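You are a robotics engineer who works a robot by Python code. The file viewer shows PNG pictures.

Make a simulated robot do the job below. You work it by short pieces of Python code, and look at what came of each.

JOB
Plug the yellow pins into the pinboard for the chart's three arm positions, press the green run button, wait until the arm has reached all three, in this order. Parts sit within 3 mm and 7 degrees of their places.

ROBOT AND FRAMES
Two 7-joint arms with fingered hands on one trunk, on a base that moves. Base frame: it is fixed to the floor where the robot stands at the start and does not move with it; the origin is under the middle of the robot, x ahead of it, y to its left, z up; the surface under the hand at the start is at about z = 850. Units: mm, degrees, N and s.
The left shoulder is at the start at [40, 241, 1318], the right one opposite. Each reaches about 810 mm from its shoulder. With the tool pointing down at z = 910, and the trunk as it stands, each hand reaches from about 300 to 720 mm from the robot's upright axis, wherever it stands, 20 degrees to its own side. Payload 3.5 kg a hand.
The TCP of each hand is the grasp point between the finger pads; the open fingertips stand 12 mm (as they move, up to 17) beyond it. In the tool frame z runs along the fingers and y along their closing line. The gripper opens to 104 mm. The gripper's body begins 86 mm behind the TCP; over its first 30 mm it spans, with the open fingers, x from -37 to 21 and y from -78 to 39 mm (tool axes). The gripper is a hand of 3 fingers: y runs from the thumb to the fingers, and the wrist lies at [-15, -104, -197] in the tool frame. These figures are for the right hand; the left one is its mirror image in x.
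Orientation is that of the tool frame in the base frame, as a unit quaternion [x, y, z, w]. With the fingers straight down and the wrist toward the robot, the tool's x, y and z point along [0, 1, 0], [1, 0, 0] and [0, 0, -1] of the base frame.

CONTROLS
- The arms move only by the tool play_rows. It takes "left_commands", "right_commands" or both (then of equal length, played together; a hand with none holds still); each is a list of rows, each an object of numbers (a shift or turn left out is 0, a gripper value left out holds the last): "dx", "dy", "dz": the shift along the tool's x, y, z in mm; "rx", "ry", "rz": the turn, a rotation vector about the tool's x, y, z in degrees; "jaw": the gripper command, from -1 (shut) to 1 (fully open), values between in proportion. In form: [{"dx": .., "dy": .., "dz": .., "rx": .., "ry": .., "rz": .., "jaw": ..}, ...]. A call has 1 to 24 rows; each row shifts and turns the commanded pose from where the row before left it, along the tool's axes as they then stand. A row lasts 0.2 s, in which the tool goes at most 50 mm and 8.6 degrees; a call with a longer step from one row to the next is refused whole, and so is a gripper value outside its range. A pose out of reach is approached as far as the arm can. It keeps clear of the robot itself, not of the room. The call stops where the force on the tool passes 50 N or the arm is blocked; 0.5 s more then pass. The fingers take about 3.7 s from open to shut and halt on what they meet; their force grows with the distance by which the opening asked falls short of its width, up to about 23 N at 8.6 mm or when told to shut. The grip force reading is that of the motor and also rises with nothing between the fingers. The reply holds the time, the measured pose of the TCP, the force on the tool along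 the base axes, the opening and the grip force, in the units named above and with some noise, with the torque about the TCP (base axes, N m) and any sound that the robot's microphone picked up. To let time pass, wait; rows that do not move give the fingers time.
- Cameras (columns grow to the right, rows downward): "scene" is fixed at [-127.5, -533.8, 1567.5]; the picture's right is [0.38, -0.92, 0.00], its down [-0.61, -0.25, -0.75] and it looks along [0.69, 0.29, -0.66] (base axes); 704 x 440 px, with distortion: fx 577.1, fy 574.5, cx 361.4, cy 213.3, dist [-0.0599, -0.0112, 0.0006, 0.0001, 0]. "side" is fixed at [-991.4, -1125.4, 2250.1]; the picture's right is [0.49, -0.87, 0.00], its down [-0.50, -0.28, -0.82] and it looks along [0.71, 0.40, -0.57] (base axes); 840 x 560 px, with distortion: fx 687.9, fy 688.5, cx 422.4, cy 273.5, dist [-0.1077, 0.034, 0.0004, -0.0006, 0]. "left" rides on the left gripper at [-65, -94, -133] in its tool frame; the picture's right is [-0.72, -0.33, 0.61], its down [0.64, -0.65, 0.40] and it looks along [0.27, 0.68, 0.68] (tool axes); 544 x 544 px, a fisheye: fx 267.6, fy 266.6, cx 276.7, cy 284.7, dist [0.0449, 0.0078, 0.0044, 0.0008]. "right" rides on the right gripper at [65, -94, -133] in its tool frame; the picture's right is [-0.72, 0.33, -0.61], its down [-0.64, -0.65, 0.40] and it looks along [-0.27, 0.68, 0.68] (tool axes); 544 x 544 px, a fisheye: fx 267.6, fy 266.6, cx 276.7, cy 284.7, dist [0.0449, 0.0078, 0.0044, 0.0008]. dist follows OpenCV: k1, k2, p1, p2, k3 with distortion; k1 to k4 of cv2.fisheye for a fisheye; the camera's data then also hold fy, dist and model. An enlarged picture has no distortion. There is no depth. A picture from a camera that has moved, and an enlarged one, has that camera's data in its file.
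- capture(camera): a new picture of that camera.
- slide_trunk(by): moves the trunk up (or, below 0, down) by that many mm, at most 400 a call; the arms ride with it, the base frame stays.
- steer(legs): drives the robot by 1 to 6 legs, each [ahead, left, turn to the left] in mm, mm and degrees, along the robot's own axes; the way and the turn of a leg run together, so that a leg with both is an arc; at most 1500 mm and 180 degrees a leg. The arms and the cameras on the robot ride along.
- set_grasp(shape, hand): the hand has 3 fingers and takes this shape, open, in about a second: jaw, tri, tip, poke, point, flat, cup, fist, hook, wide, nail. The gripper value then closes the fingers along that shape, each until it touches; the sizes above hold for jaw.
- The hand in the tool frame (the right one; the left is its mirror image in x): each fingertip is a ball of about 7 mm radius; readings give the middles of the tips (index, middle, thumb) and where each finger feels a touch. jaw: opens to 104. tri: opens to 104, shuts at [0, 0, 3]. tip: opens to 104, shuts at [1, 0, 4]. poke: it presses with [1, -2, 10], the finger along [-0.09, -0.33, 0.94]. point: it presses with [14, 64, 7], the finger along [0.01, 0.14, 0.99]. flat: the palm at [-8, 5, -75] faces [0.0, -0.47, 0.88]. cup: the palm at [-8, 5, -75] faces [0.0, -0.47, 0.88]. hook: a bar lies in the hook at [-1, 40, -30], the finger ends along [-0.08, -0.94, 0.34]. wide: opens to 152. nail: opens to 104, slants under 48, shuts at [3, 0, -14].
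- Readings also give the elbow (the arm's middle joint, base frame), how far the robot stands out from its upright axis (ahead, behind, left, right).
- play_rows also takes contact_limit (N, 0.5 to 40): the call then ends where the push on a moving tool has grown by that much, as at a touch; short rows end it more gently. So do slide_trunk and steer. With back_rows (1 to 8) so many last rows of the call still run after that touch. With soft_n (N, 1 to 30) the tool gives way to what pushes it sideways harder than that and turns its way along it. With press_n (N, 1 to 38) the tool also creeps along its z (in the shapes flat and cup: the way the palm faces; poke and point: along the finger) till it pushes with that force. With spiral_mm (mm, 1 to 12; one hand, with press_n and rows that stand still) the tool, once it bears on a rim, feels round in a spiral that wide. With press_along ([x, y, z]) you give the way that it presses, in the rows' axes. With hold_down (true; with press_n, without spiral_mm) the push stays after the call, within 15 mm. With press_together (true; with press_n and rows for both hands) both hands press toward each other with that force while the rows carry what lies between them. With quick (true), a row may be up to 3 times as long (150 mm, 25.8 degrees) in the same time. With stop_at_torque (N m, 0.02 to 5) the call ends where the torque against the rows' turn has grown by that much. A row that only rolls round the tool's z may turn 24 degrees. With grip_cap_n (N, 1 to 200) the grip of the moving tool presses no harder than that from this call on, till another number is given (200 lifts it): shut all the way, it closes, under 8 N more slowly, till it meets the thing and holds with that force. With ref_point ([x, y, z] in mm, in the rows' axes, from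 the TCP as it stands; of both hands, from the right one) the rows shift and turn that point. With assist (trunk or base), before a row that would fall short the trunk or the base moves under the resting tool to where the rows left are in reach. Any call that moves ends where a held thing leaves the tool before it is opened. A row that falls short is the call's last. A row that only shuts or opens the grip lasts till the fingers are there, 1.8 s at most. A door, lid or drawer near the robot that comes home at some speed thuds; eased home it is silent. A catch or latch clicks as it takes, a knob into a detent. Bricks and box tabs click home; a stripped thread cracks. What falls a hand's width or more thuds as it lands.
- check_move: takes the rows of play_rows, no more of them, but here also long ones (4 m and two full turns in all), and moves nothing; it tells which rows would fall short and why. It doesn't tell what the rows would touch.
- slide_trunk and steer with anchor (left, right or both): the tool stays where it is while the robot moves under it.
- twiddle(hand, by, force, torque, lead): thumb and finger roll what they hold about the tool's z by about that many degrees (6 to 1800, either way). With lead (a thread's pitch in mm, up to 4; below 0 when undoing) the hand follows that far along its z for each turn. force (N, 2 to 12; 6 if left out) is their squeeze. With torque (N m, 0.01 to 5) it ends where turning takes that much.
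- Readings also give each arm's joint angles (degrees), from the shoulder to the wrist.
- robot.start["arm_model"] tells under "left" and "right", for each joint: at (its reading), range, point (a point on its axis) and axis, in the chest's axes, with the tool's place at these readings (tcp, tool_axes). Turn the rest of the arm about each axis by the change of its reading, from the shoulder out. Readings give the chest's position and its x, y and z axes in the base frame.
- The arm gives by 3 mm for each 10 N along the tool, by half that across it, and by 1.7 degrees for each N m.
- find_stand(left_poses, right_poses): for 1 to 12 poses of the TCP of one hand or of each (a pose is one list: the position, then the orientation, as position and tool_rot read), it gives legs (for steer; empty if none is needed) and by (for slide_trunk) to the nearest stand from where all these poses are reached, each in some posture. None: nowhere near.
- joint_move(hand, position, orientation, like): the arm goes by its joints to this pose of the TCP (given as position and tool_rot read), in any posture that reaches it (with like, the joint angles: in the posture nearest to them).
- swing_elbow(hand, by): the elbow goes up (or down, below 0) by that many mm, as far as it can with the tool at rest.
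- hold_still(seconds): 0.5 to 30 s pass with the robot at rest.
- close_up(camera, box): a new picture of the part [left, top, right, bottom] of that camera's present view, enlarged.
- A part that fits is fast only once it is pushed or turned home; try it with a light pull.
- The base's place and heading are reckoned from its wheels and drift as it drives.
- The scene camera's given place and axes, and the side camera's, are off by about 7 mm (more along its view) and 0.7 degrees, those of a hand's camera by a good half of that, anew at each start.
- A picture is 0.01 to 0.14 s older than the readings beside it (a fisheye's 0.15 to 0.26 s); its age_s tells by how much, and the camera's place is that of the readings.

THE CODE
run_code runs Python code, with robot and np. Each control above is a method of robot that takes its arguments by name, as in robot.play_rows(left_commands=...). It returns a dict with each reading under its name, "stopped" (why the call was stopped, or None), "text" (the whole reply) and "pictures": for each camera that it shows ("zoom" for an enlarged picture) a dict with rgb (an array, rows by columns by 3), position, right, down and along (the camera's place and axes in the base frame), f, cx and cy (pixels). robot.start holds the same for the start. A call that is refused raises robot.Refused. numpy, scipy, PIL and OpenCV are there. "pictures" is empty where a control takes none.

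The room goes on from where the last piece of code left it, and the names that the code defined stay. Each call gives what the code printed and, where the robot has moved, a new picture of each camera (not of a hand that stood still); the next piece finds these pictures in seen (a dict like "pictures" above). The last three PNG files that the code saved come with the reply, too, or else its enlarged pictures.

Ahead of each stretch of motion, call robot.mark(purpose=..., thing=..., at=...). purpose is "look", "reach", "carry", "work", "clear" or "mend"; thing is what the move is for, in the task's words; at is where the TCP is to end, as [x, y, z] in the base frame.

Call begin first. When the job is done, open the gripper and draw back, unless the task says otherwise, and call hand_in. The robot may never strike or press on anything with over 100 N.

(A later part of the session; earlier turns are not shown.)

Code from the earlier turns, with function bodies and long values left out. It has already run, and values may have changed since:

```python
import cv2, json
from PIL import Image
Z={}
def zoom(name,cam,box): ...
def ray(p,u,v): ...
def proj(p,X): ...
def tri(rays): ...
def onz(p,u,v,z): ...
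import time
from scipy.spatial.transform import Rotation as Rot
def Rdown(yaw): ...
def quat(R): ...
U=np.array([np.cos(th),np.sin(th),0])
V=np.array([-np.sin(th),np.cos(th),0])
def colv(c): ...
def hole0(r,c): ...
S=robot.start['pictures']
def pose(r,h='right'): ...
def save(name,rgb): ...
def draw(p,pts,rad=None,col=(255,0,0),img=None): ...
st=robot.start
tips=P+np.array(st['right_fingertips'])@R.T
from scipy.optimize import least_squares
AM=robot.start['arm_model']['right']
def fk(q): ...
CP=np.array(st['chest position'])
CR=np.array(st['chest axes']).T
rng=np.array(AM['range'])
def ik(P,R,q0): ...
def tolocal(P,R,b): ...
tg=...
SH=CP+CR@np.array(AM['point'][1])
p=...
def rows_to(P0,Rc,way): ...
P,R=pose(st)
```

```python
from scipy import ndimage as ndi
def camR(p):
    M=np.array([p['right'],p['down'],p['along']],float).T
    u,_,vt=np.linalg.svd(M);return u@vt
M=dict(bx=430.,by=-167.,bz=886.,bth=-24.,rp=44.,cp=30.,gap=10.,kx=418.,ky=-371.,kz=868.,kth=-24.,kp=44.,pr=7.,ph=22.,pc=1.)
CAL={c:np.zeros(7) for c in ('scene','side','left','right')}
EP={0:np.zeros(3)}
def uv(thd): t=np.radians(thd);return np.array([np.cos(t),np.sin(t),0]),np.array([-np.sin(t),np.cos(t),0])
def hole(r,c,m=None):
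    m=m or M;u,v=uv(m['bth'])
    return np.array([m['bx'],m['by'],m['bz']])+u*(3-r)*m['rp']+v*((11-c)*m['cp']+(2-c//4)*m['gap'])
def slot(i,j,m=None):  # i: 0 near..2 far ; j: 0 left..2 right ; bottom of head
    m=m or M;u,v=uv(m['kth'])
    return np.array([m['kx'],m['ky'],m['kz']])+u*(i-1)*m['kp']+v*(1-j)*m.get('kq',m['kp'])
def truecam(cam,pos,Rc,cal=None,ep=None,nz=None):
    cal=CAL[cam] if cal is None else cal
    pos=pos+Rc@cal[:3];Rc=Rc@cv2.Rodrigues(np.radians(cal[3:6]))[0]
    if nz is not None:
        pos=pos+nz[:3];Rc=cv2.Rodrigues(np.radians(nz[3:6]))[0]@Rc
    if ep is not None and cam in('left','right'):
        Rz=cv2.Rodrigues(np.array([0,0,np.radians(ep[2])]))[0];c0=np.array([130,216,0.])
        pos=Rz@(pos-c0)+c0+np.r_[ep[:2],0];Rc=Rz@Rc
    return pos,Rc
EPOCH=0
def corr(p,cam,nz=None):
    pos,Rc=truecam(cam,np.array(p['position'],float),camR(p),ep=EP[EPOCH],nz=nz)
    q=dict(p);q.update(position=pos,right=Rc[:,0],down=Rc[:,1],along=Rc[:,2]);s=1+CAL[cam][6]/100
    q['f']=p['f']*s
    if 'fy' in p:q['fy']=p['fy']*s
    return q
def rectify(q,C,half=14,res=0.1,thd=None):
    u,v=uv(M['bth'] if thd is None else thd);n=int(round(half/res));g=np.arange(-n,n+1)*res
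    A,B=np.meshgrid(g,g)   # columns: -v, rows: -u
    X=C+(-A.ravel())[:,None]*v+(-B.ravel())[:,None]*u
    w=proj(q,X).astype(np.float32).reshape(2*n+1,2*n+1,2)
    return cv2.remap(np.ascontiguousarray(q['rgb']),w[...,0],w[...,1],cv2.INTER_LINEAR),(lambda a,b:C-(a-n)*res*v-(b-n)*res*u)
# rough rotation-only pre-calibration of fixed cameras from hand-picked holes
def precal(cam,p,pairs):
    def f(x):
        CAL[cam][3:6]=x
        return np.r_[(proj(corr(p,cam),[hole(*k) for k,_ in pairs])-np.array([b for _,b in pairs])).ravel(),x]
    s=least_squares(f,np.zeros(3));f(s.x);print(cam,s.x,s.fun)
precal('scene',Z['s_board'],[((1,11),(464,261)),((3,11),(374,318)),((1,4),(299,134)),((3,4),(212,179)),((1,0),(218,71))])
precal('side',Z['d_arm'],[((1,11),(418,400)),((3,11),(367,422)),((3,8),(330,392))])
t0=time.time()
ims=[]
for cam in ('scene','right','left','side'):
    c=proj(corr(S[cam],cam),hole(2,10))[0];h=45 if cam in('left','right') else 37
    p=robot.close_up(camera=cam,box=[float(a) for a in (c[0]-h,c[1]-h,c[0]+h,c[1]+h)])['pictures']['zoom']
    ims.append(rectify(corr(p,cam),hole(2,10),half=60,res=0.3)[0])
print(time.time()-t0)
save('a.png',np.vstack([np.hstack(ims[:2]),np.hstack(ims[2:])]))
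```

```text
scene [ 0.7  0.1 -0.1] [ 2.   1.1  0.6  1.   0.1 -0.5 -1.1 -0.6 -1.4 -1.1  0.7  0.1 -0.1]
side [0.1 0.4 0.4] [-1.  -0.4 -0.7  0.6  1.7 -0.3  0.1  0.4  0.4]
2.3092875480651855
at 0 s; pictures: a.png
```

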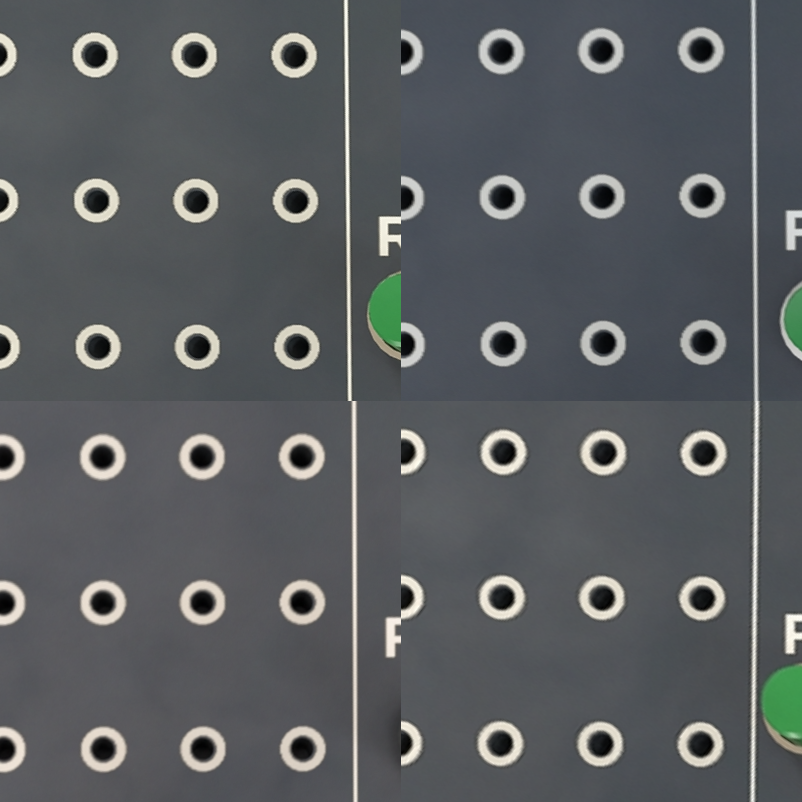

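```python
g=np.arange(-45,46)*0.2;RR=np.hypot(*np.meshgrid(g,g))
TPL=ndi.gaussian_filter(((RR>4.1)&(RR<6.7)).astype(np.float32),1.5)
def find_ring(p,q,C,half=18):
    im,back=rectify(q,C,half=half,res=0.2)
    gr=im.astype(np.float32).mean(2)
    cc=cv2.matchTemplate(gr,TPL,cv2.TM_CCOEFF_NORMED)
    b,a=np.unravel_index(cc.argmax(),cc.shape)
    if cc.max()<0.86 or min(a,b)<1 or max(a,b)>=cc.shape[0]-1: return None
    da=0.5*(cc[b,a-1]-cc[b,a+1])/(cc[b,a-1]-2*cc[b,a]+cc[b,a+1]);db=0.5*(cc[b-1,a]-cc[b+1,a])/(cc[b-1,a]-2*cc[b,a]+cc[b+1,a])
    w=proj(q,back(a+da+45,b+db+45))[0]
    return np.array([(w[0]-p['cx'])/p['f'],(w[1]-p['cy'])/p['f']]),float(cc.max())
def yellowness(rgb):
    f=rgb.astype(np.float32);return (np.minimum(f[...,0],f[...,1]*1.25)-f[...,2])/(f.max(2)+25)
DIRS=np.array([[np.cos(t),np.sin(t)] for t in np.arange(16)*np.pi/8])
TT=np.arange(48)*np.pi/24;CIRC=np.stack([np.cos(TT),np.sin(TT),0*TT],1)
def headpts(m):
    return np.vstack([CIRC*m['pr'],CIRC*m['pr']+[0,0,m['ph']-m['pc']],CIRC*(m['pr']-m['pc'])+[0,0,m['ph']]])
def find_pin(p,q,B):
    y=ndi.gaussian_filter(yellowness(p['rgb']),0.6)
    mask=ndi.binary_fill_holes(y>0.36);lab,n=ndi.label(mask)
    w=proj(q,B+headpts(M));hull=cv2.convexHull(w.astype(np.float32));A0=cv2.contourArea(hull)
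    pm=np.zeros(mask.shape,np.uint8);cv2.fillConvexPoly(pm,np.round(hull).astype(np.int32),1)
    cnt=np.bincount(lab[pm>0],minlength=n+1);cnt[0]=0
    if cnt.max()<0.15*A0: return None
    mk=lab==cnt.argmax();vv,uu=np.nonzero(mk)
    if uu.min()<1 or vv.min()<1 or uu.max()>mk.shape[1]-2 or vv.max()>mk.shape[0]-2: return None
    h2=cv2.convexHull(np.stack([uu,vv],1).astype(np.float32))
    if not(0.7<len(uu)/A0<1.4) or len(uu)/cv2.contourArea(h2)<0.975: return None
    pts=(h2[:,0]-[p['cx'],p['cy']])/p['f']
    return (pts@DIRS.T).max(0)+0.2/p['f']
VIEWS=[]
INRACK={(i,j) for i in range(3) for j in range(3)};PLUGGED=set()
def observe(cam,full=None,add=True,h=None):
    full=full or robot.capture(camera=cam)['pictures'][cam]
    H,W=full['rgb'].shape[:2];qf=corr(full,cam)
    feats=[('h',(r,c),hole(r,c)) for r in(1,2,3) for c in range(12) if (r,c) not in PLUGGED]+[('p',k,slot(*k)+[0,0,11]) for k in sorted(INRACK)]+[('b',k,hole(*k)+[0,0,11]) for k in sorted(PLUGGED)]
    todo=[]
    for f in feats:
        d=f[2]-qf['position'];ang=np.degrees(np.arccos(d@qf['along']/np.linalg.norm(d)))
        if ang>62: continue
        w=proj(qf,f[2])[0]
        if 8<w[0]<W-8 and 8<w[1]<H-8: todo.append(f+(w,np.linalg.norm(d)))
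    vw=dict(cam=cam,pos=np.array(full['position'],float),R=camR(full),ep=EPOCH,h={},p={},b={},zs=[])
    while todo:
        f0=todo[0];hh=h or float(np.clip(full['f']*75/f0[4],38,110))
        near=[f for f in todo if np.abs(f[3]-f0[3]).max()<hh*0.9];c=np.mean([f[3] for f in near],0);c=np.clip(c,f0[3]-0.45*hh,f0[3]+0.45*hh)
        box=[max(0,c[0]-hh),max(0,c[1]-hh),min(W,c[0]+hh),min(H,c[1]+hh)]
        try: p=robot.close_up(camera=cam,box=[float(a) for a in box])['pictures']['zoom']
        except robot.Refused as e: todo=todo[1:];continue
        q=corr(p,cam);vw['zs'].append(p);rest=[]
        for n,f in enumerate(todo):
            w=proj(q,f[2]+np.array([[a,b,cz] for a in(-11,11) for b in(-11,11) for cz in((0,) if f[0]=='h' else(-12,12))]))
            ok=w.min()>0 and w[:,0].max()<p['rgb'].shape[1] and w[:,1].max()<p['rgb'].shape[0]
            if not ok and n>0: rest.append(f);continue
            if f[0]=='h':
                o=find_ring(p,q,f[2])
                if o: vw['h'][f[1]]=o[0]
            else:
                o=find_pin(p,q,f[2]-[0,0,11])
                if o is not None: vw[f[0]][f[1]]=o
        todo=rest
    print(cam,'holes',len(vw['h']),'pins',len(vw['p']),'plugged',len(vw['b']),'zooms',len(vw['zs']))
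    if add: VIEWS.append(vw)
    return vw
def vres(vw,m,cal,ep,nz):
    pos,Rc=truecam(vw['cam'],vw['pos'],vw['R'],cal,ep,nz);s=1+cal[6]/100;o=[]
    if vw['h']:
        X=(np.array([hole(*k,m) for k in vw['h']])-pos)@Rc
        d=np.c_[np.array(list(vw['h'].values()))/s,np.ones(len(X))];d/=np.linalg.norm(d,axis=1)[:,None]
        o.append(((X/np.linalg.norm(X,axis=1)[:,None]-d)*np.linalg.norm(X,axis=1)[:,None]/0.12).ravel())
    hp=headpts(m)
    for k,sup in vw['p'].items():
        X=(slot(*k,m)+hp-pos)@Rc;w=s*X[:,:2]/X[:,2:]
        wm=w.mean(0)
        o.append(((w@DIRS.T).max(0)-sup)*X[:,2].mean()/np.sqrt(1+(DIRS@wm)**2)/0.5)
    return np.concatenate(o) if o else np.zeros(0)
def bundle(verbose=True):
    mk=list(M);cams=list(CAL);eps=[e for e in EP if e];hv=[v for v in VIEWS if v['cam'] in('left','right')]
    x0=np.r_[[M[k] for k in mk],np.concatenate([CAL[c] for c in cams]),np.concatenate([EP[e] for e in eps]+[[]]),np.concatenate([v.get('nz',np.zeros(6)) for v in hv])]
    def un(x):
        m=dict(zip(mk,x));i=len(mk);cal={};ep={0:np.zeros(3)};nz={}
        for c in cams: cal[c]=x[i:i+7];i+=7
        for e in eps: ep[e]=x[i:i+3];i+=3
        for v in hv: nz[id(v)]=x[i:i+6];i+=6
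        return m,cal,ep,nz
    def f(x):
        m,cal,ep,nz=un(x);o=[vres(v,m,cal[v['cam']],ep[v['ep']],nz.get(id(v))) for v in VIEWS]
        for c in cams: o.append(cal[c]/(np.array([4,4,7,.45,.45,.45,.5]) if c in('scene','side') else np.array([2.3,2.3,3.5,.25,.25,.25,.4])))
        for e in eps: o.append(ep[e]/np.array([10,10,1.]))
        for v in hv: o.append(nz[id(v)]/np.array([.3,.3,.3,.08,.08,.08]))
        o.append([(m['pc']-1)/0.5])
        return np.concatenate(o)
    s=least_squares(f,x0,loss='soft_l1',f_scale=2.,x_scale='jac',max_nfev=30)
    m,cal,ep,nz=un(s.x);M.update({k:float(v) for k,v in m.items()});CAL.update({c:cal[c].copy() for c in cal});EP.update(ep)
    for v in hv: v['nz']=nz[id(v)].copy()
    sd=np.sqrt(np.diag(np.linalg.pinv(s.jac.T@s.jac)));ms,cs,es,_=un(sd)
    if verbose:
        print(' '.join(f'{k}={M[k]:.2f}({ms[k]:.2f})' for k in mk))
        with np.printoptions(precision=2):
            for c in cams: print(c,CAL[c],cs[c])
            for e in eps: print('ep',EP[e],es[e])
            for v in VIEWS:
                r=vres(v,M,CAL[v['cam']],EP[v['ep']],v.get('nz'));n=3*len(v['h'])
                print(v['cam'],v['ep'],'rms holes %.3f pins %.3f'%(0.12*np.sqrt(np.mean(r[:n]**2)*1.5) if n else 0,0.5*np.sqrt(np.mean(r[n:]**2)) if len(r)>n else 0),v.get('nz',''))
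t0=time.time()
for cam in('scene','side','left','right'): observe(cam)
print(time.time()-t0)
bundle()
print(time.time()-t0)
```

```text
scene holes 34 pins 9 plugged 0 zooms 4
side holes 30 pins 9 plugged 0 zooms 3
left holes 35 pins 0 plugged 0 zooms 5
right holes 35 pins 9 plugged 0 zooms 7
13.546720266342163
bx=342.79(4.98) by=-254.60(6.05) bz=1062.26(10.06) bth=-23.56(0.19) rp=22.78(1.11) cp=15.71(0.77) gap=4.14(0.21) kx=330.55(4.47) ky=-362.84(3.08) kz=1058.12(10.25) kth=-24.09(0.22) kp=21.84(1.07) pr=3.81(0.19) ph=11.79(0.74) pc=0.97(0.48)
scene [ -1.23 -23.28 232.33   0.25  -1.06   0.02   3.02] [ 3.01  3.06 15.35  0.08  0.19  0.13  0.81]
side [-12.06  -6.66 822.19   0.27  -0.64  -0.06   2.66] [ 4.2   3.16 48.67  0.07  0.18  0.12  1.32]
left [146.46  -7.37 -26.56  -0.49  -0.1    0.03   0.35] [8.43 3.61 4.04 0.23 0.14 0.17 0.27]
right [-14.79   0.62  -0.5   -0.45  -0.25  -0.08  -2.29] [3.97 2.19 3.33 0.17 0.14 0.14 0.39]
scene 0 rms holes 0.053 pins 0.655 
side 0 rms holes 0.065 pins 0.579 
left 0 rms holes 0.105 pins 0.000 [-0.02 -0.12  0.01  0.02  0.02  0.02]
right 0 rms holes 0.047 pins 0.708 [-0.03  0.05 -0.05 -0.    0.04 -0.01]
16.913917779922485
at 0 s; pictures: 049_zoom.png, 050_zoom.png, 051_zoom.png
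```

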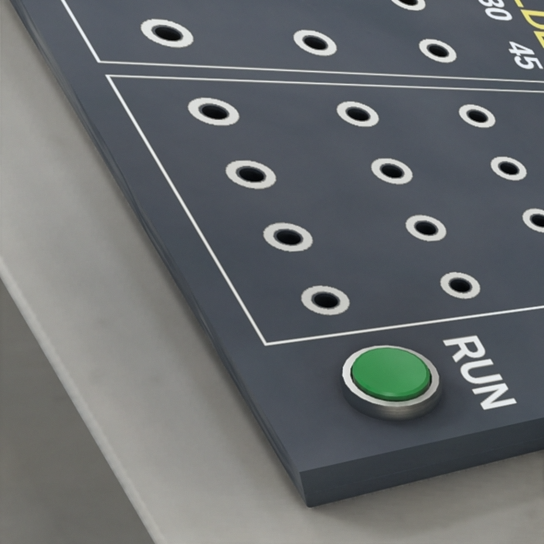

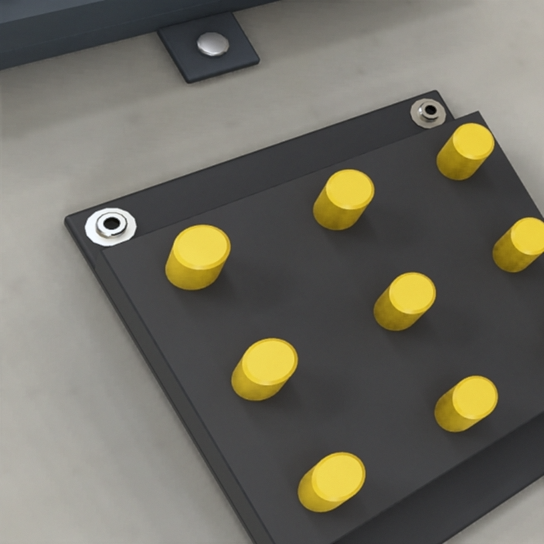

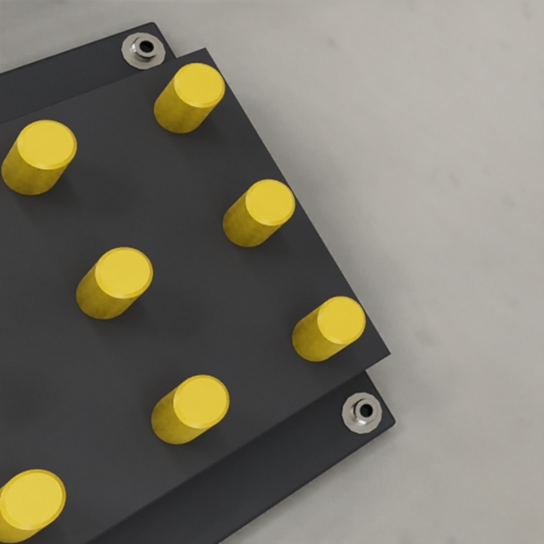

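```python
def vres(vw,m,cal,ep,nz):
    pos,Rc=truecam(vw['cam'],vw['pos'],vw['R'],cal,ep,nz);s=1+cal[6]/100;o=[]
    if 'dh' not in vw:
        vw['dh']=np.array([np.linalg.norm(hole(*k)-vw['pos']) for k in vw['h']]);vw['dp']={k:(slot(*k)-vw['pos'])@vw['R'][:,2] for k in vw['p']}
    if vw['h']:
        X=(np.array([hole(*k,m) for k in vw['h']])-pos)@Rc
        d=np.c_[np.array(list(vw['h'].values()))/s,np.ones(len(X))];d/=np.linalg.norm(d,axis=1)[:,None]
        o.append(((X/np.linalg.norm(X,axis=1)[:,None]-d)*vw['dh'][:,None]/0.12).ravel())
    hp=headpts(m)
    for k,sup in vw['p'].items():
        X=(slot(*k,m)+hp-pos)@Rc;w=s*X[:,:2]/X[:,2:]
        wm=w.mean(0)
        o.append(((w@DIRS.T).max(0)-sup)*vw['dp'][k]/np.sqrt(1+(DIRS@wm)**2)/0.5)
    return np.concatenate(o) if o else np.zeros(0)
M.clear();M.update(bx=430.,by=-167.,bz=886.,bth=-24.,rp=44.,cp=30.,gap=8.,kx=418.,ky=-371.,kz=868.,kth=-24.,kp=44.,kq=42.,pr=7.,ph=22.,pc=1.)
for c in CAL: CAL[c][:]=0
bundle()
```

```text
bx=431.09(2.36) by=-169.63(1.88) bz=886.28(3.36) bth=-23.82(0.12) rp=43.78(0.24) cp=29.88(0.16) gap=7.84(0.07) kx=407.75(2.25) ky=-375.45(1.83) kz=877.94(3.36) kth=-23.79(0.13) kp=43.77(0.24) kq=39.79(0.21) pr=7.20(0.06) ph=22.05(0.51) pc=0.96(0.48)
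scene [ 4.82 -8.71 -4.94  0.15  0.04 -0.09 -0.01] [1.89 1.84 3.56 0.04 0.1  0.09 0.29]
side [ 1.78  1.53  0.13  0.12  0.32 -0.21  0.28] [3.18 2.11 6.48 0.03 0.1  0.08 0.38]
left [ 0.72  0.45  0.42  0.2   0.04 -0.18  0.14] [1.85 1.79 2.45 0.14 0.1  0.12 0.15]
right [-2.16 -0.19 -1.71 -0.19  0.35  0.07  0.21] [1.74 1.67 2.33 0.11 0.1  0.11 0.18]
scene 0 rms holes 0.060 pins 0.146 
side 0 rms holes 0.079 pins 0.182 
left 0 rms holes 0.068 pins 0.000 [-0.01 -0.   -0.01 -0.02 -0.02 -0.  ]
right 0 rms holes 0.056 pins 0.131 [-0.02  0.03 -0.01 -0.02 -0.01 -0.03]
at 0 s; pictures: none, as the robot has not moved
```

```python
def jaw(w): return float(-1+2*w/104)
def ease(n):
    t=np.arange(1,n+1)/n;return t*t*(3-2*t)
def line(P0,Ra,P1,Rb,n,j=None):
    rv=Rot.from_matrix(Rb@Ra.T).as_rotvec()
    return [(P0+(P1-P0)*s,Rot.from_rotvec(rv*s).as_matrix()@Ra,j) for s in ease(n)]
LAST=st
def show(r):
    print('\n'.join(l for l in r['text'].split('\n') if not l.startswith(('left_','stands','trunk'))))
def play(way,quiet=False,**kw):
    global LAST
    P,R=pose(LAST)
    LAST=robot.play_rows(right_commands=rows_to(P,R,way),**kw)
    if not quiet: show(LAST)
    return LAST
def fl(x): return [float(round(a,1)) for a in x]
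RD=Rdown(M['kth'])
tgt=slot(0,0)+[0,0,55]+RD@np.array([2.0,0,0])
P,R=pose(LAST)
way=line(P,R,tgt,RD,12,jaw(30))
print(tgt,robot.check_move(right_commands=rows_to(P,R,way))['text'])
robot.mark(purpose='reach',thing='yellow pin',at=fl(tgt))
r=play(way)
```

```text
[ 384.6 -319.6  932.9] every row is in reach
right fingertips at the last pose, as now bent (base frame): [[440.0, -338.0, 930.0], [435.0, -353.0, 929.0], [331.0, -296.0, 931.0]]
clock: 2.8
right_position: [385.5, -319.3, 933.4]
right_tool_rot: [0.837, 0.547, -0.001, 0.002]
right_wrist_force: [-0.9, 1.0, 0.7]
right_moment: [-0.01, -0.01, 0.01]
right_gripper_width: 30.7
right_finger_force: 0.0
right_shape: jaw
right_fingertips: [[6.8, 21.4, 4.1], [-11.1, 21.3, 4.6], [-0.2, -23.9, 2.8]]
right_joint angles: [6.1, 54.1, -29.5, 126.8, 12.0, -81.2, 71.2]
right_elbow: [72.3, -476.1, 1129.5]
right joints allow a turn about the tool's z of: [70.0, -240.0]
robot x, y, heading: [-2.6, 3.5, -0.0]
chest position: [19.6, -0.4, 1319.0]
chest axes: [[0.9985, 0.0, -0.0549], [0.0, 1.0, 0.0], [0.0549, 0.0, 0.9985]]
at 3 s; pictures: scene, right, side
```

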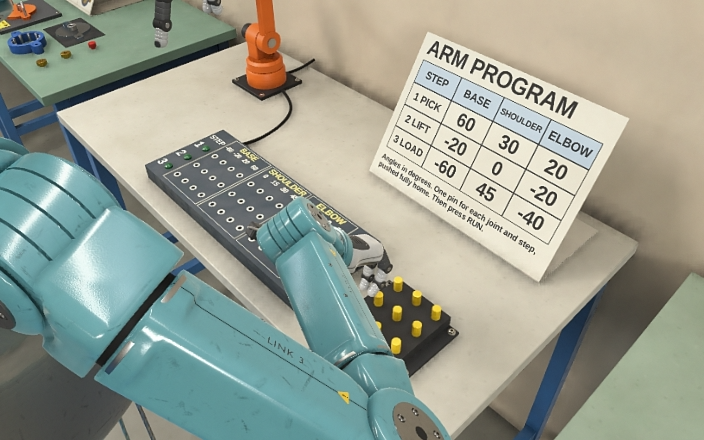

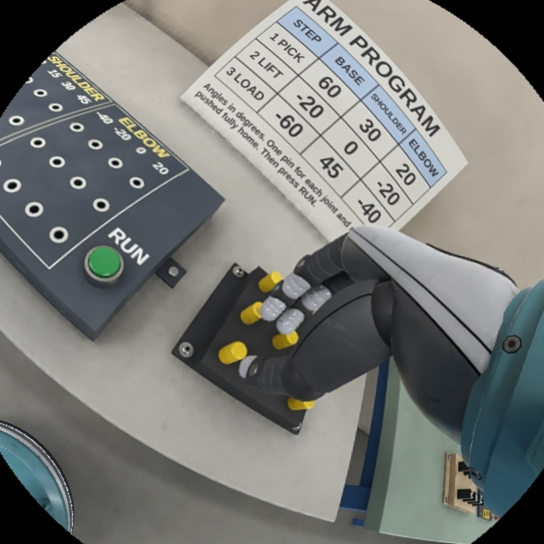

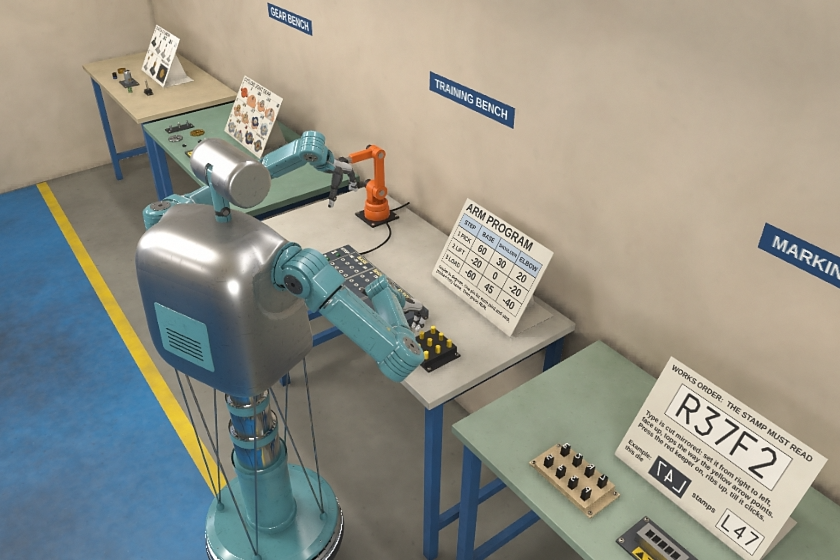

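```python
vw=observe('right');print(vw['p'].keys())
bundle()
def tipsW(r):
    P,R=pose(r);return P+np.array(r['right_fingertips'])@R.T
def look(cam,C,h):
    full=robot.capture(camera=cam)['pictures'][cam];H,W=full['rgb'].shape[:2]
    c=proj(corr(full,cam),C)[0]
    p=robot.close_up(camera=cam,box=[float(a) for a in (max(0,c[0]-h),max(0,c[1]-h),min(W,c[0]+h),min(H,c[1]+h))])['pictures']['zoom']
    return p,corr(p,cam)
tp=tipsW(LAST)
for n,cam,h in (('a','right',70),('b','scene',37),('c','left',45)):
    p,q=look(cam,tp.mean(0)-[0,0,10],h);Z[n]=p
    im=draw(q,tp,7);im=draw(q,[slot(0,0)+[0,0,22]],col=(0,0,255),img=im);save(n+'.png',im)
```

```text
right holes 13 pins 2 plugged 0 zooms 4
dict_keys([(0, 0), (2, 0)])
bx=434.57(1.26) by=-167.05(1.26) bz=876.26(2.18) bth=-23.86(0.11) rp=44.68(0.12) cp=30.48(0.09) gap=8.00(0.06) kx=410.56(1.26) ky=-376.98(1.11) kz=867.87(2.19) kth=-23.83(0.12) kp=44.65(0.12) kq=40.57(0.11) pr=7.34(0.05) ph=22.43(0.50) pc=0.97(0.48)
scene [  5.29  -5.75 -12.49   0.14   0.1   -0.07  -0.21] [1.65 1.78 3.68 0.04 0.09 0.08 0.29]
side [  1.17   4.44 -17.96   0.11   0.4   -0.19  -0.48] [3.1  2.13 8.8  0.03 0.09 0.08 0.38]
left [-2.93  1.31  2.71  0.24  0.04 -0.16  0.15] [1.7  1.49 1.96 0.13 0.1  0.12 0.15]
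right [-2.43  1.37 -0.52  0.02  0.31 -0.03  0.29] [1.57 1.35 1.71 0.12 0.1  0.12 0.16]
scene 0 rms holes 0.060 pins 0.148 
side 0 rms holes 0.082 pins 0.189 
left 0 rms holes 0.067 pins 0.000 [ 0.01  0.05  0.   -0.02 -0.02 -0.  ]
right 0 rms holes 0.056 pins 0.131 [-0.07 -0.06 -0.48 -0.06  0.08 -0.29]
right 0 rms holes 0.044 pins 0.467 [ 0.07  0.05  0.43 -0.   -0.11  0.24]
at 3 s; pictures: a.png, b.png, c.png
```

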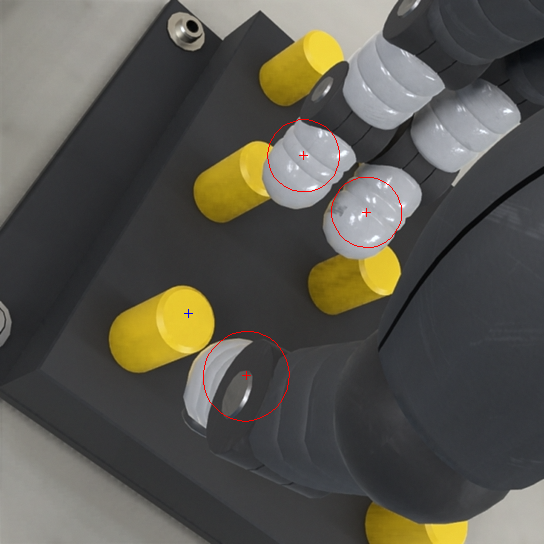

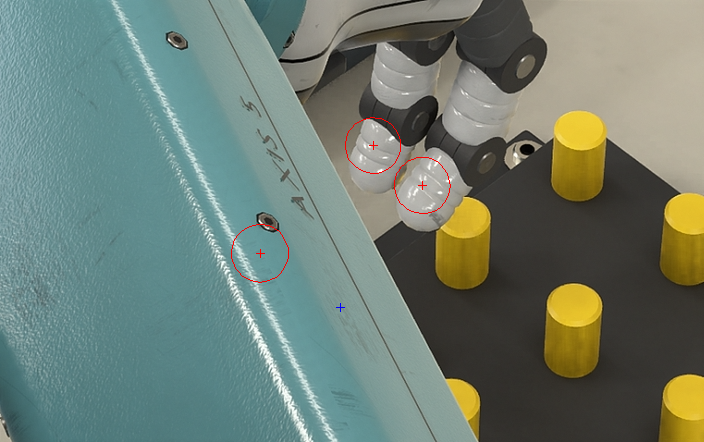

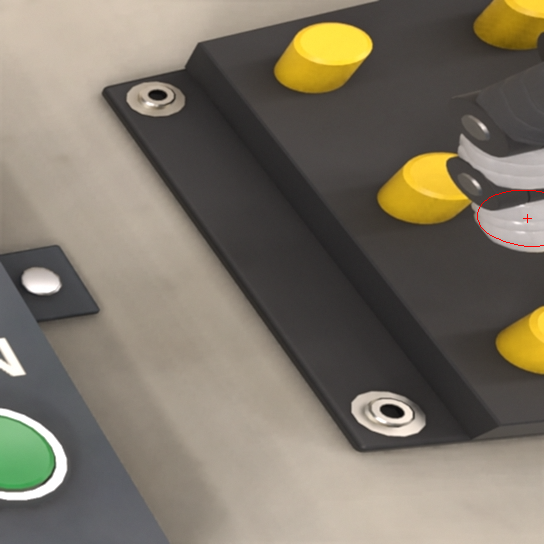

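```python
for i in range(3):
    r=robot.capture(camera='right');p=r['pictures']['right']
    print(r['text'],[k for k in r],p['position'],repr(list(p['along'])),p['age_s'])
v2=observe('right',add=False)
with np.printoptions(precision=3):
    print(vw['pos'],v2['pos'],seen['right']['position'] if 'right' in seen else None)
    print(np.array([(v2['h'][k]-vw['h'][k])*250 for k in vw['h'] if k in v2['h']]).T)
    for v in VIEWS[3:]:
        for k in v['p']:
            vv=dict(v);vv['h']={};vv['p']={k:v['p'][k]}
            print(k,0.5*vres(vv,M,CAL['right'],EP[0],v['nz']))
def pnp(v,m):
    f=lambda x: vres(v,m,np.zeros(7),np.zeros(3),x)
    s=least_squares(f,np.zeros(6),loss='soft_l1');return s.x,np.sqrt(np.diag(np.linalg.inv(s.jac.T@s.jac))),np.sqrt(np.mean(s.fun**2))
with np.printoptions(precision=2):
    for v in VIEWS+[v2]: print(v['cam'],*pnp(v,M))
```

```text
taken ['stopped', 'text', 'taken', 'pictures'] [ 325.6 -222.7 1065.1] [np.float64(0.5167), np.float64(-0.5249), np.float64(-0.6763)] 0.248
taken ['stopped', 'text', 'taken', 'pictures'] [ 325.6 -222.7 1065.1] [np.float64(0.5167), np.float64(-0.5249), np.float64(-0.6763)] 0.248
taken ['stopped', 'text', 'taken', 'pictures'] [ 325.6 -222.7 1065.1] [np.float64(0.5167), np.float64(-0.5249), np.float64(-0.6763)] 0.248
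right holes 14 pins 2 plugged 0 zooms 4
[ 325.6 -222.7 1065.1] [ 325.6 -222.7 1065.1] [ 325.6 -222.7 1065.1]
[[-0.076 -0.069 -0.051 -0.021 -0.044 -0.05   0.035  0.032  0.032  0.034 -0.104  0.041  0.117]
 [-0.031 -0.047 -0.011 -0.007 -0.022 -0.014  0.01   0.007  0.002  0.002 -0.096  0.007  0.067]]
(0, 0) [ 0.219 -0.026  0.022 -0.138  0.021 -0.013  0.062  0.107  0.211 -0.064  0.081 -0.042  0.151  0.097  0.194  0.119]
(0, 1) [ 0.062 -0.022  0.015 -0.08   0.185  0.008  0.071  0.069  0.161  0.006 -0.064 -0.077  0.039  0.087  0.142  0.13 ]
(0, 2) [ 0.287  0.025 -0.182 -0.179 -0.014 -0.013  0.131  0.001  0.012  0.011 -0.016 -0.114  0.047  0.113  0.23   0.172]
(1, 0) [ 0.133 -0.112  0.062 -0.157  0.045  0.095  0.086  0.195  0.366  0.074  0.052 -0.085 -0.05   0.042  0.143  0.069]
(1, 1) [ 0.038 -0.13  -0.175 -0.105  0.231  0.001  0.183  0.238  0.172  0.081 -0.184 -0.074 -0.018  0.051  0.004  0.043]
(1, 2) [ 0.048 -0.055 -0.048 -0.197 -0.072 -0.     0.105  0.113  0.182  0.142  0.16  -0.084  0.171  0.057  0.26   0.096]
(2, 0) [ 0.08  -0.223 -0.207 -0.237 -0.011  0.094  0.097  0.139  0.275  0.088 -0.017 -0.062  0.02   0.042  0.057 -0.016]
(2, 1) [ 0.129 -0.002 -0.116 -0.021  0.085  0.121  0.244  0.215  0.186  0.203 -0.013 -0.08  -0.023  0.078  0.192  0.083]
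(2, 2) [ 0.307 -0.01   0.021 -0.103  0.229  0.11   0.149  0.133  0.331  0.118  0.    -0.068  0.     0.068  0.246  0.079]
(0, 0) [-0.045 -0.084 -0.31  -0.369  0.104  0.026  0.131 -0.068 -0.097 -0.076  0.059 -0.123  0.016  0.033  0.051  0.012]
(2, 0) [ 0.626  1.065  2.011 -0.058  0.325  0.138  0.096  0.129  0.389  0.07   0.142  0.436  0.629  0.313  0.239  0.136]
scene [-4.27 -8.06 13.67 -0.03 -0.18 -0.01] [0.58 0.43 0.61 0.03 0.04 0.02] 0.3466749409460244
side [-21.72 -14.36  12.19  -0.27  -0.29  -0.2 ] [1.4  0.95 1.66 0.03 0.04 0.02] 0.4464546604436954
left [ 1.73  4.51 -1.01 -0.3  -0.28 -0.08] [0.94 0.67 0.38 0.07 0.1  0.02] 0.45909741368046186
right [-1.23  0.64 -2.69 -0.27 -0.09 -0.39] [0.31 0.2  0.22 0.03 0.04 0.01] 0.36161118742976806
right [-1.03  1.38 -1.42 -0.26 -0.17  0.16] [0.26 0.33 0.28 0.07 0.08 0.03] 0.6542638074914152
right [-1.02  1.36 -1.4  -0.25 -0.16  0.17] [0.25 0.3  0.27 0.06 0.08 0.03] 0.6390437952384279
at 3 s; pictures: 071_zoom.png, 072_zoom.png, 073_zoom.png
```

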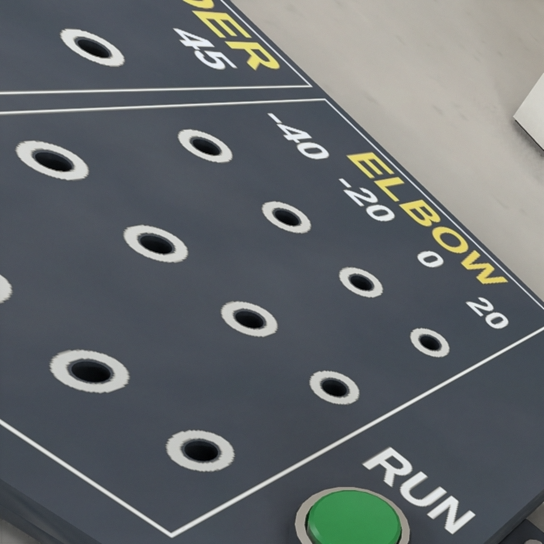

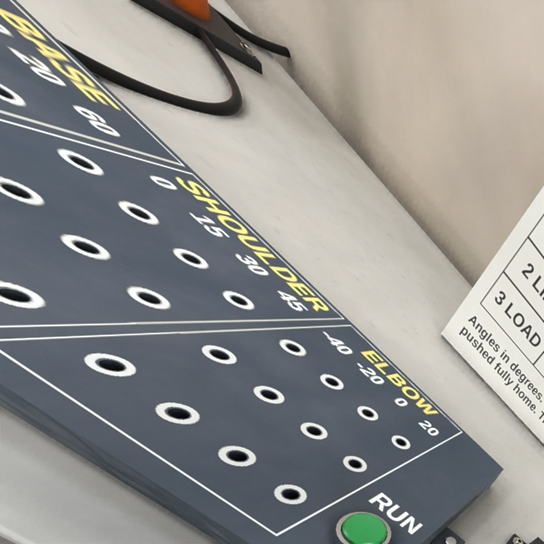

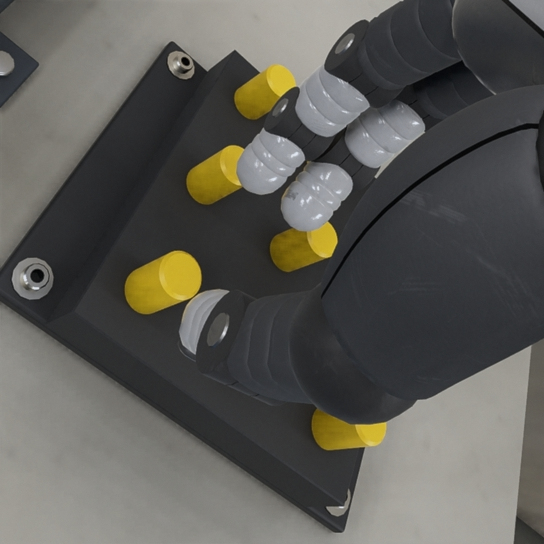

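```python
def hold(s=0.5,quiet=False):
    global LAST
    LAST=robot.hold_still(seconds=s)
    if not quiet: show(LAST)
    return LAST
hold(0.5)
VIEWS.pop()
vw=observe('right');vw['p'].pop((2,0),None)
with np.printoptions(precision=2): print(vw['pos'],*pnp(vw,M))
bundle()
tp=tipsW(LAST)
for n,cam,h in (('a','right',70),('b','scene',37),('c','side',37)):
    p,q=look(cam,tp.mean(0)-[0,0,10],h);Z[n]=p
    im=draw(q,tp,7);im=draw(q,[slot(0,0)+[0,0,22]],col=(0,0,255),img=im);save(n+'.png',im)
```

```text
clock: 3.3
right_position: [385.7, -319.2, 933.7]
right_tool_rot: [0.837, 0.547, -0.001, 0.002]
right_wrist_force: [0.0, -0.7, -1.2]
right_mean force: [-0.03, 0.17, -0.1]
right_moment: [-0.01, -0.02, 0.01]
right_gripper_width: 30.7
right_finger_force: 0.1
right_shape: jaw
right_fingertips: [[6.8, 21.4, 4.1], [-11.1, 21.3, 4.6], [-0.2, -23.9, 2.8]]
right_joint angles: [6.1, 54.2, -29.5, 126.9, 12.0, -81.2, 71.2]
right_elbow: [72.3, -476.1, 1129.5]
robot x, y, heading: [-2.6, 3.5, -0.0]
chest position: [19.6, -0.4, 1319.0]
chest axes: [[0.9985, 0.0, -0.055], [0.0, 1.0, 0.0], [0.055, 0.0, 0.9985]]
right holes 14 pins 2 plugged 0 zooms 4
[ 325.6 -222.8 1065.4] [ 0.04  3.   -4.43 -0.25 -0.01 -0.34] [0.26 0.32 0.27 0.07 0.08 0.03] 0.32094796499039596
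bx=432.50(1.20) by=-168.57(1.16) bz=882.19(2.05) bth=-23.82(0.11) rp=44.14(0.10) cp=30.12(0.07) gap=7.90(0.05) kx=408.97(1.20) ky=-376.01(1.06) kz=873.83(2.05) kth=-23.79(0.12) kp=44.12(0.10) kq=40.10(0.10) pr=7.25(0.05) ph=22.22(0.50) pc=0.97(0.48)
scene [ 5.15 -7.52 -7.53  0.14  0.05 -0.09 -0.12] [1.61 1.69 3.26 0.04 0.09 0.08 0.28]
side [ 1.93  2.71 -5.55  0.11  0.34 -0.21 -0.09] [3.09 2.02 6.11 0.03 0.09 0.08 0.3 ]
left [-0.67  0.83  1.41  0.2   0.03 -0.19  0.14] [1.49 1.43 1.85 0.13 0.1  0.12 0.15]
right [-2.32  0.44 -1.13 -0.16  0.35  0.08  0.26] [1.52 1.26 1.59 0.1  0.08 0.09 0.16]
scene 0 rms holes 0.060 pins 0.146 
side 0 rms holes 0.080 pins 0.184 
left 0 rms holes 0.068 pins 0.000 [ 0.    0.02 -0.01 -0.02 -0.02 -0.  ]
right 0 rms holes 0.056 pins 0.132 [-0.04 -0.   -0.18 -0.04  0.02 -0.04]
right 0 rms holes 0.046 pins 0.123 [ 0.02  0.02  0.16  0.   -0.03  0.01]
at 3 s; pictures: scene, side, a.png, b.png, c.png
```

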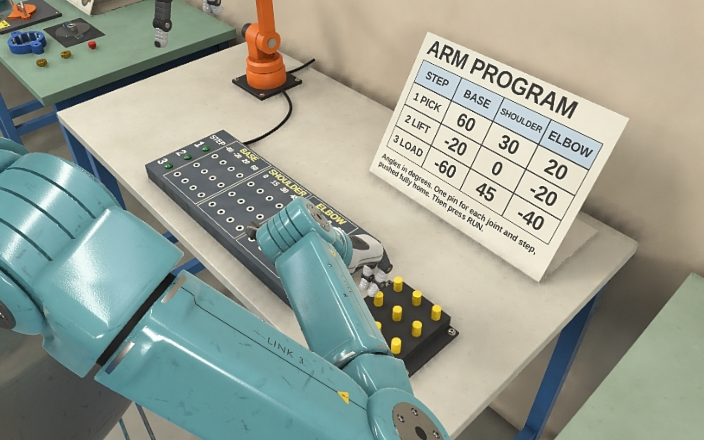

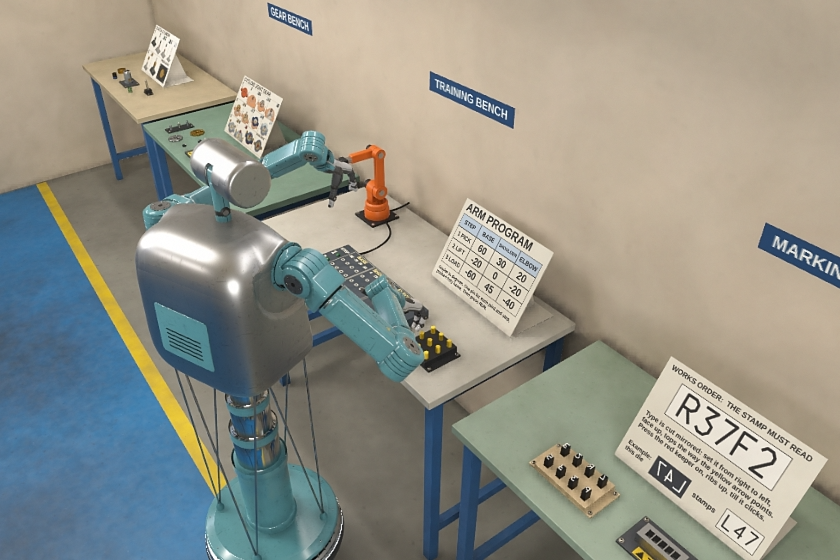

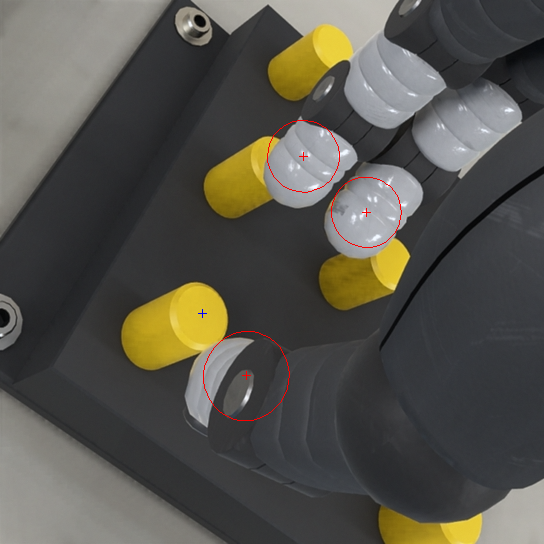

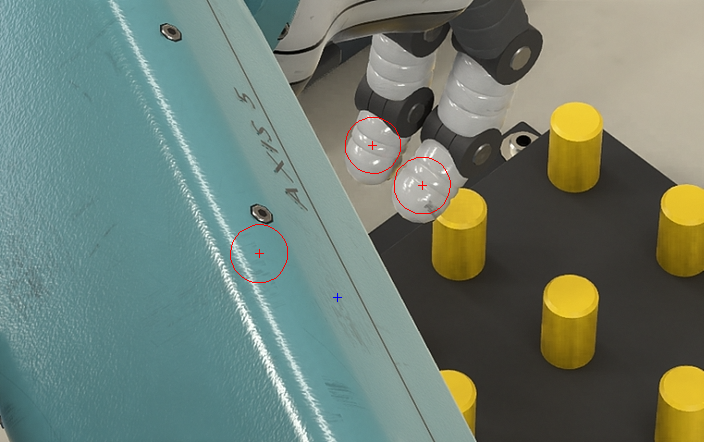

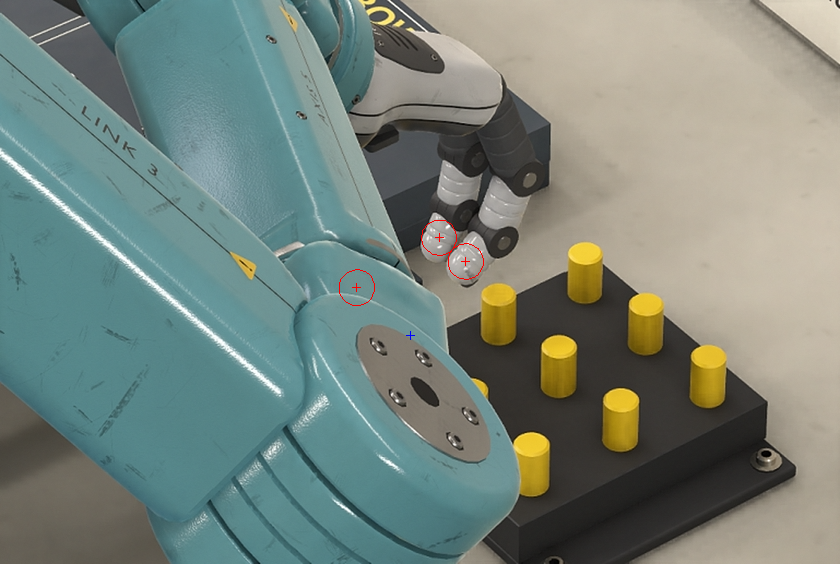

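```python
RD=Rdown(M['kth'])
GO=np.array([-2.2,0.7,19.5])   # head bottom in tool frame
tgt=slot(0,0)-RD@GO
P,R=pose(LAST)
robot.mark(purpose='reach',thing='yellow pin',at=fl(tgt))
mid=tgt+[0,0,22]
r=play([(P+(mid-P)*0.4,RD),(mid,RD),(tgt+[0,0,11],RD),(tgt+[0,0,3],RD),(tgt,RD)],contact_limit=6)
print(tgt,r['stopped'])
if r['stopped'] is None and np.linalg.norm(pose(r)[0]-tgt)<1.8:
    LAST=robot.play_rows(right_commands=[{'jaw':-1},{},{}]);show(LAST)
tp=tipsW(LAST)
for n,cam,h in (('a','right',60),('b','scene',37)):
    p,q=look(cam,tp.mean(0),h);Z[n]=p
    im=draw(q,tp,7);im=draw(q,[slot(0,0)+[0,0,22]],col=(0,0,255),img=im);save(n+'.png',im)
```

```text
clock: 5.4
right_position: [383.4, -319.8, 892.0]
right_tool_rot: [0.837, 0.547, 0.0, -0.003]
right_wrist_force: [-0.2, 0.2, 0.0]
right_moment: [0.0, -0.02, -0.02]
right_gripper_width: 30.7
right_finger_force: 0.1
right_shape: jaw
right_fingertips: [[6.8, 21.4, 4.1], [-11.1, 21.3, 4.6], [-0.2, -23.9, 2.8]]
right_joint angles: [3.5, 51.5, -31.4, 120.8, 7.6, -74.8, 71.8]
right_elbow: [68.4, -465.7, 1118.9]
right joints allow a turn about the tool's z of: [80.0, -60.0]
robot x, y, heading: [-2.6, 3.5, -0.0]
chest position: [19.6, -0.4, 1319.0]
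chest axes: [[0.9985, 0.0, -0.0549], [0.0, 1.0, 0.0], [0.0549, 0.0, 0.9985]]
[ 385.  -319.2  893.3] None
at 5 s; pictures: scene, right, side, a.png, b.png
```

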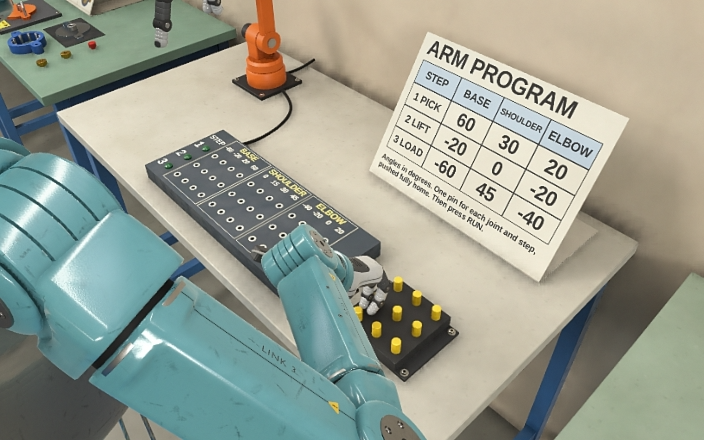

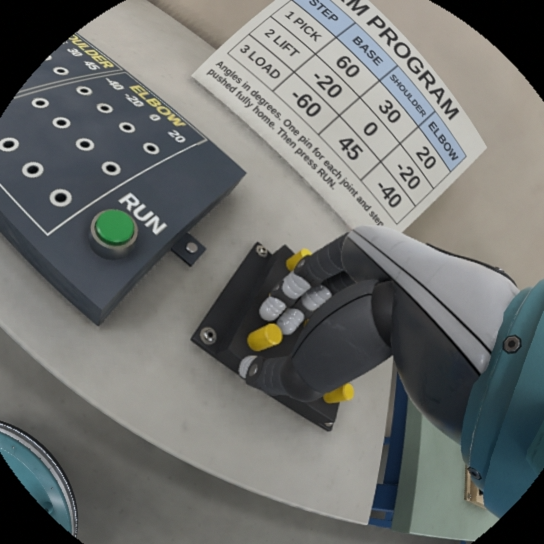

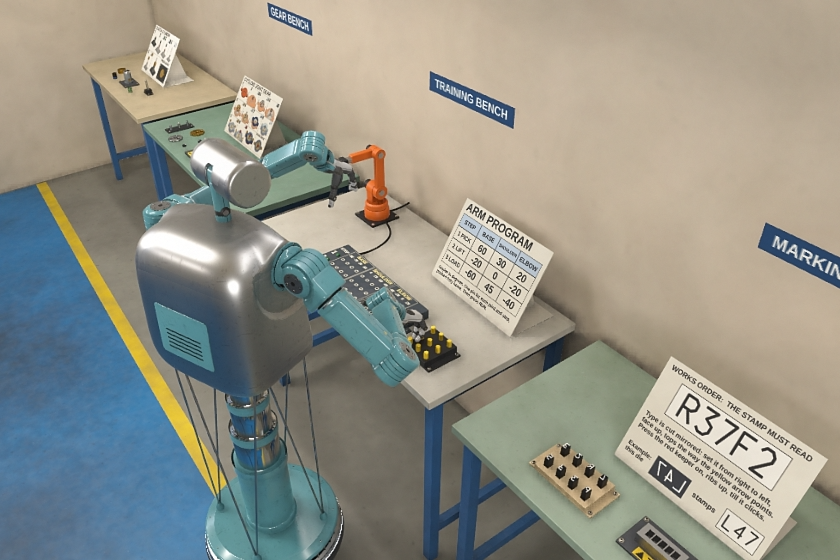

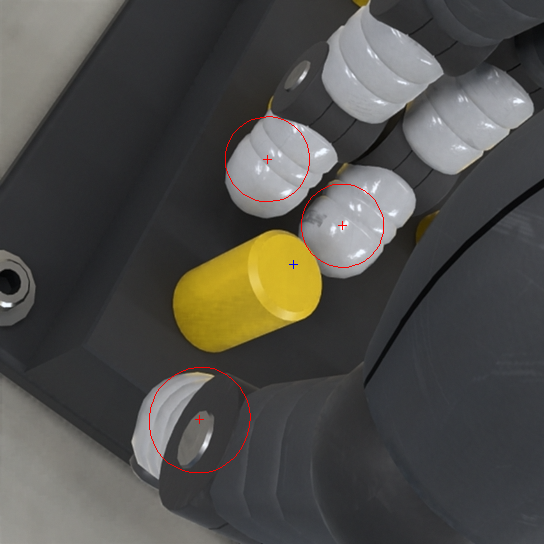

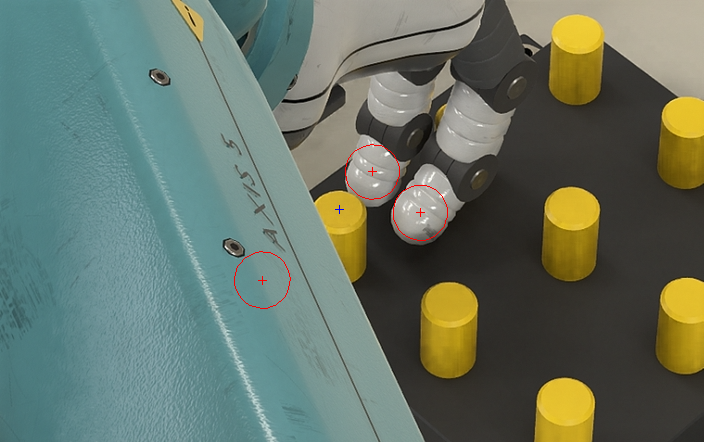

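```python
def integ(C,rows):
    P,Rm=C[0].copy(),C[1].copy()
    for w in rows:
        P=P+Rm@np.array([w.get(k,0) for k in('dx','dy','dz')]);Rm=Rm@Rot.from_rotvec([w.get(k,0) for k in('rx','ry','rz')],degrees=True).as_matrix()
    return P,Rm
CMD=integ((np.array([384.6,-319.6,932.9]),RD),rows_to(P,R,[(P+(mid-P)*0.4,RD),(mid,RD),(tgt+[0,0,11],RD),(tgt+[0,0,3],RD),(tgt,RD)]))
print(CMD[0],quat(CMD[1]))
def err():
    P,R=pose(LAST)
    with np.printoptions(precision=2): print('meas-cmd',P-CMD[0],Rot.from_matrix(R@CMD[1].T).as_rotvec(degrees=True))
def play(way,quiet=False,**kw):
    global LAST,CMD
    rows=rows_to(CMD[0],CMD[1],way)
    rows=[{k:v for k,v in w.items() if k=='jaw' or abs(v)>1e-6} for w in rows]
    LAST=robot.play_rows(right_commands=rows,**kw)
    CMD=integ(CMD,rows) if LAST['stopped'] is None else pose(LAST)
    if not quiet: show(LAST);err()
    return LAST
r=play([(tgt,RD,-1),(tgt,RD,-1),(tgt,RD),(tgt,RD)])
tp=tipsW(LAST)
for n,cam,h in (('a','right',60),('b','scene',37)):
    p,q=look(cam,tp.mean(0),h);Z[n]=p
    im=draw(q,tp,7);im=draw(q,[slot(0,0)+[0,0,22]],col=(0,0,255),img=im);save(n+'.png',im)
```

```text
[ 383.9 -319.4  892.5] [0.8382757701268866, 0.5452419024001545, 0.0010001085176615685, -0.0020002170353231367]
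clock: 6.7
right_position: [386.1, -321.1, 894.7]
right_tool_rot: [0.837, 0.547, 0.0, -0.002]
right_wrist_force: [1.1, 0.4, -0.3]
right_mean force: [1.06, -0.29, 0.19]
right_moment: [-0.02, 0.01, 0.0]
right_gripper_width: 7.8
right_finger_force: 11.5
right_shape: jaw
right_fingertips: [[5.9, 10.9, 3.5], [-11.0, 9.6, 3.8], [0.4, -13.2, 2.5]]
right_touch: [[2.9, 5.9, 5.2], [-7.3, 4.9, 4.5], [-0.7, -7.7, 2.4]]
right_joint angles: [3.8, 51.5, -31.4, 120.8, 7.8, -75.0, 71.6]
right_elbow: [66.6, -467.0, 1119.1]
right joints allow a turn about the tool's z of: [80.0, -60.0]
robot x, y, heading: [-2.6, 3.5, -0.0]
chest position: [19.8, -0.5, 1319.0]
chest axes: [[0.9985, 0.0, -0.0551], [0.0, 1.0, 0.0001], [0.0551, -0.0001, 0.9985]]
meas-cmd [ 1.08 -1.87  1.37] [0.19 0.13 0.12]
at 7 s; pictures: scene, right, side, a.png, b.png
```

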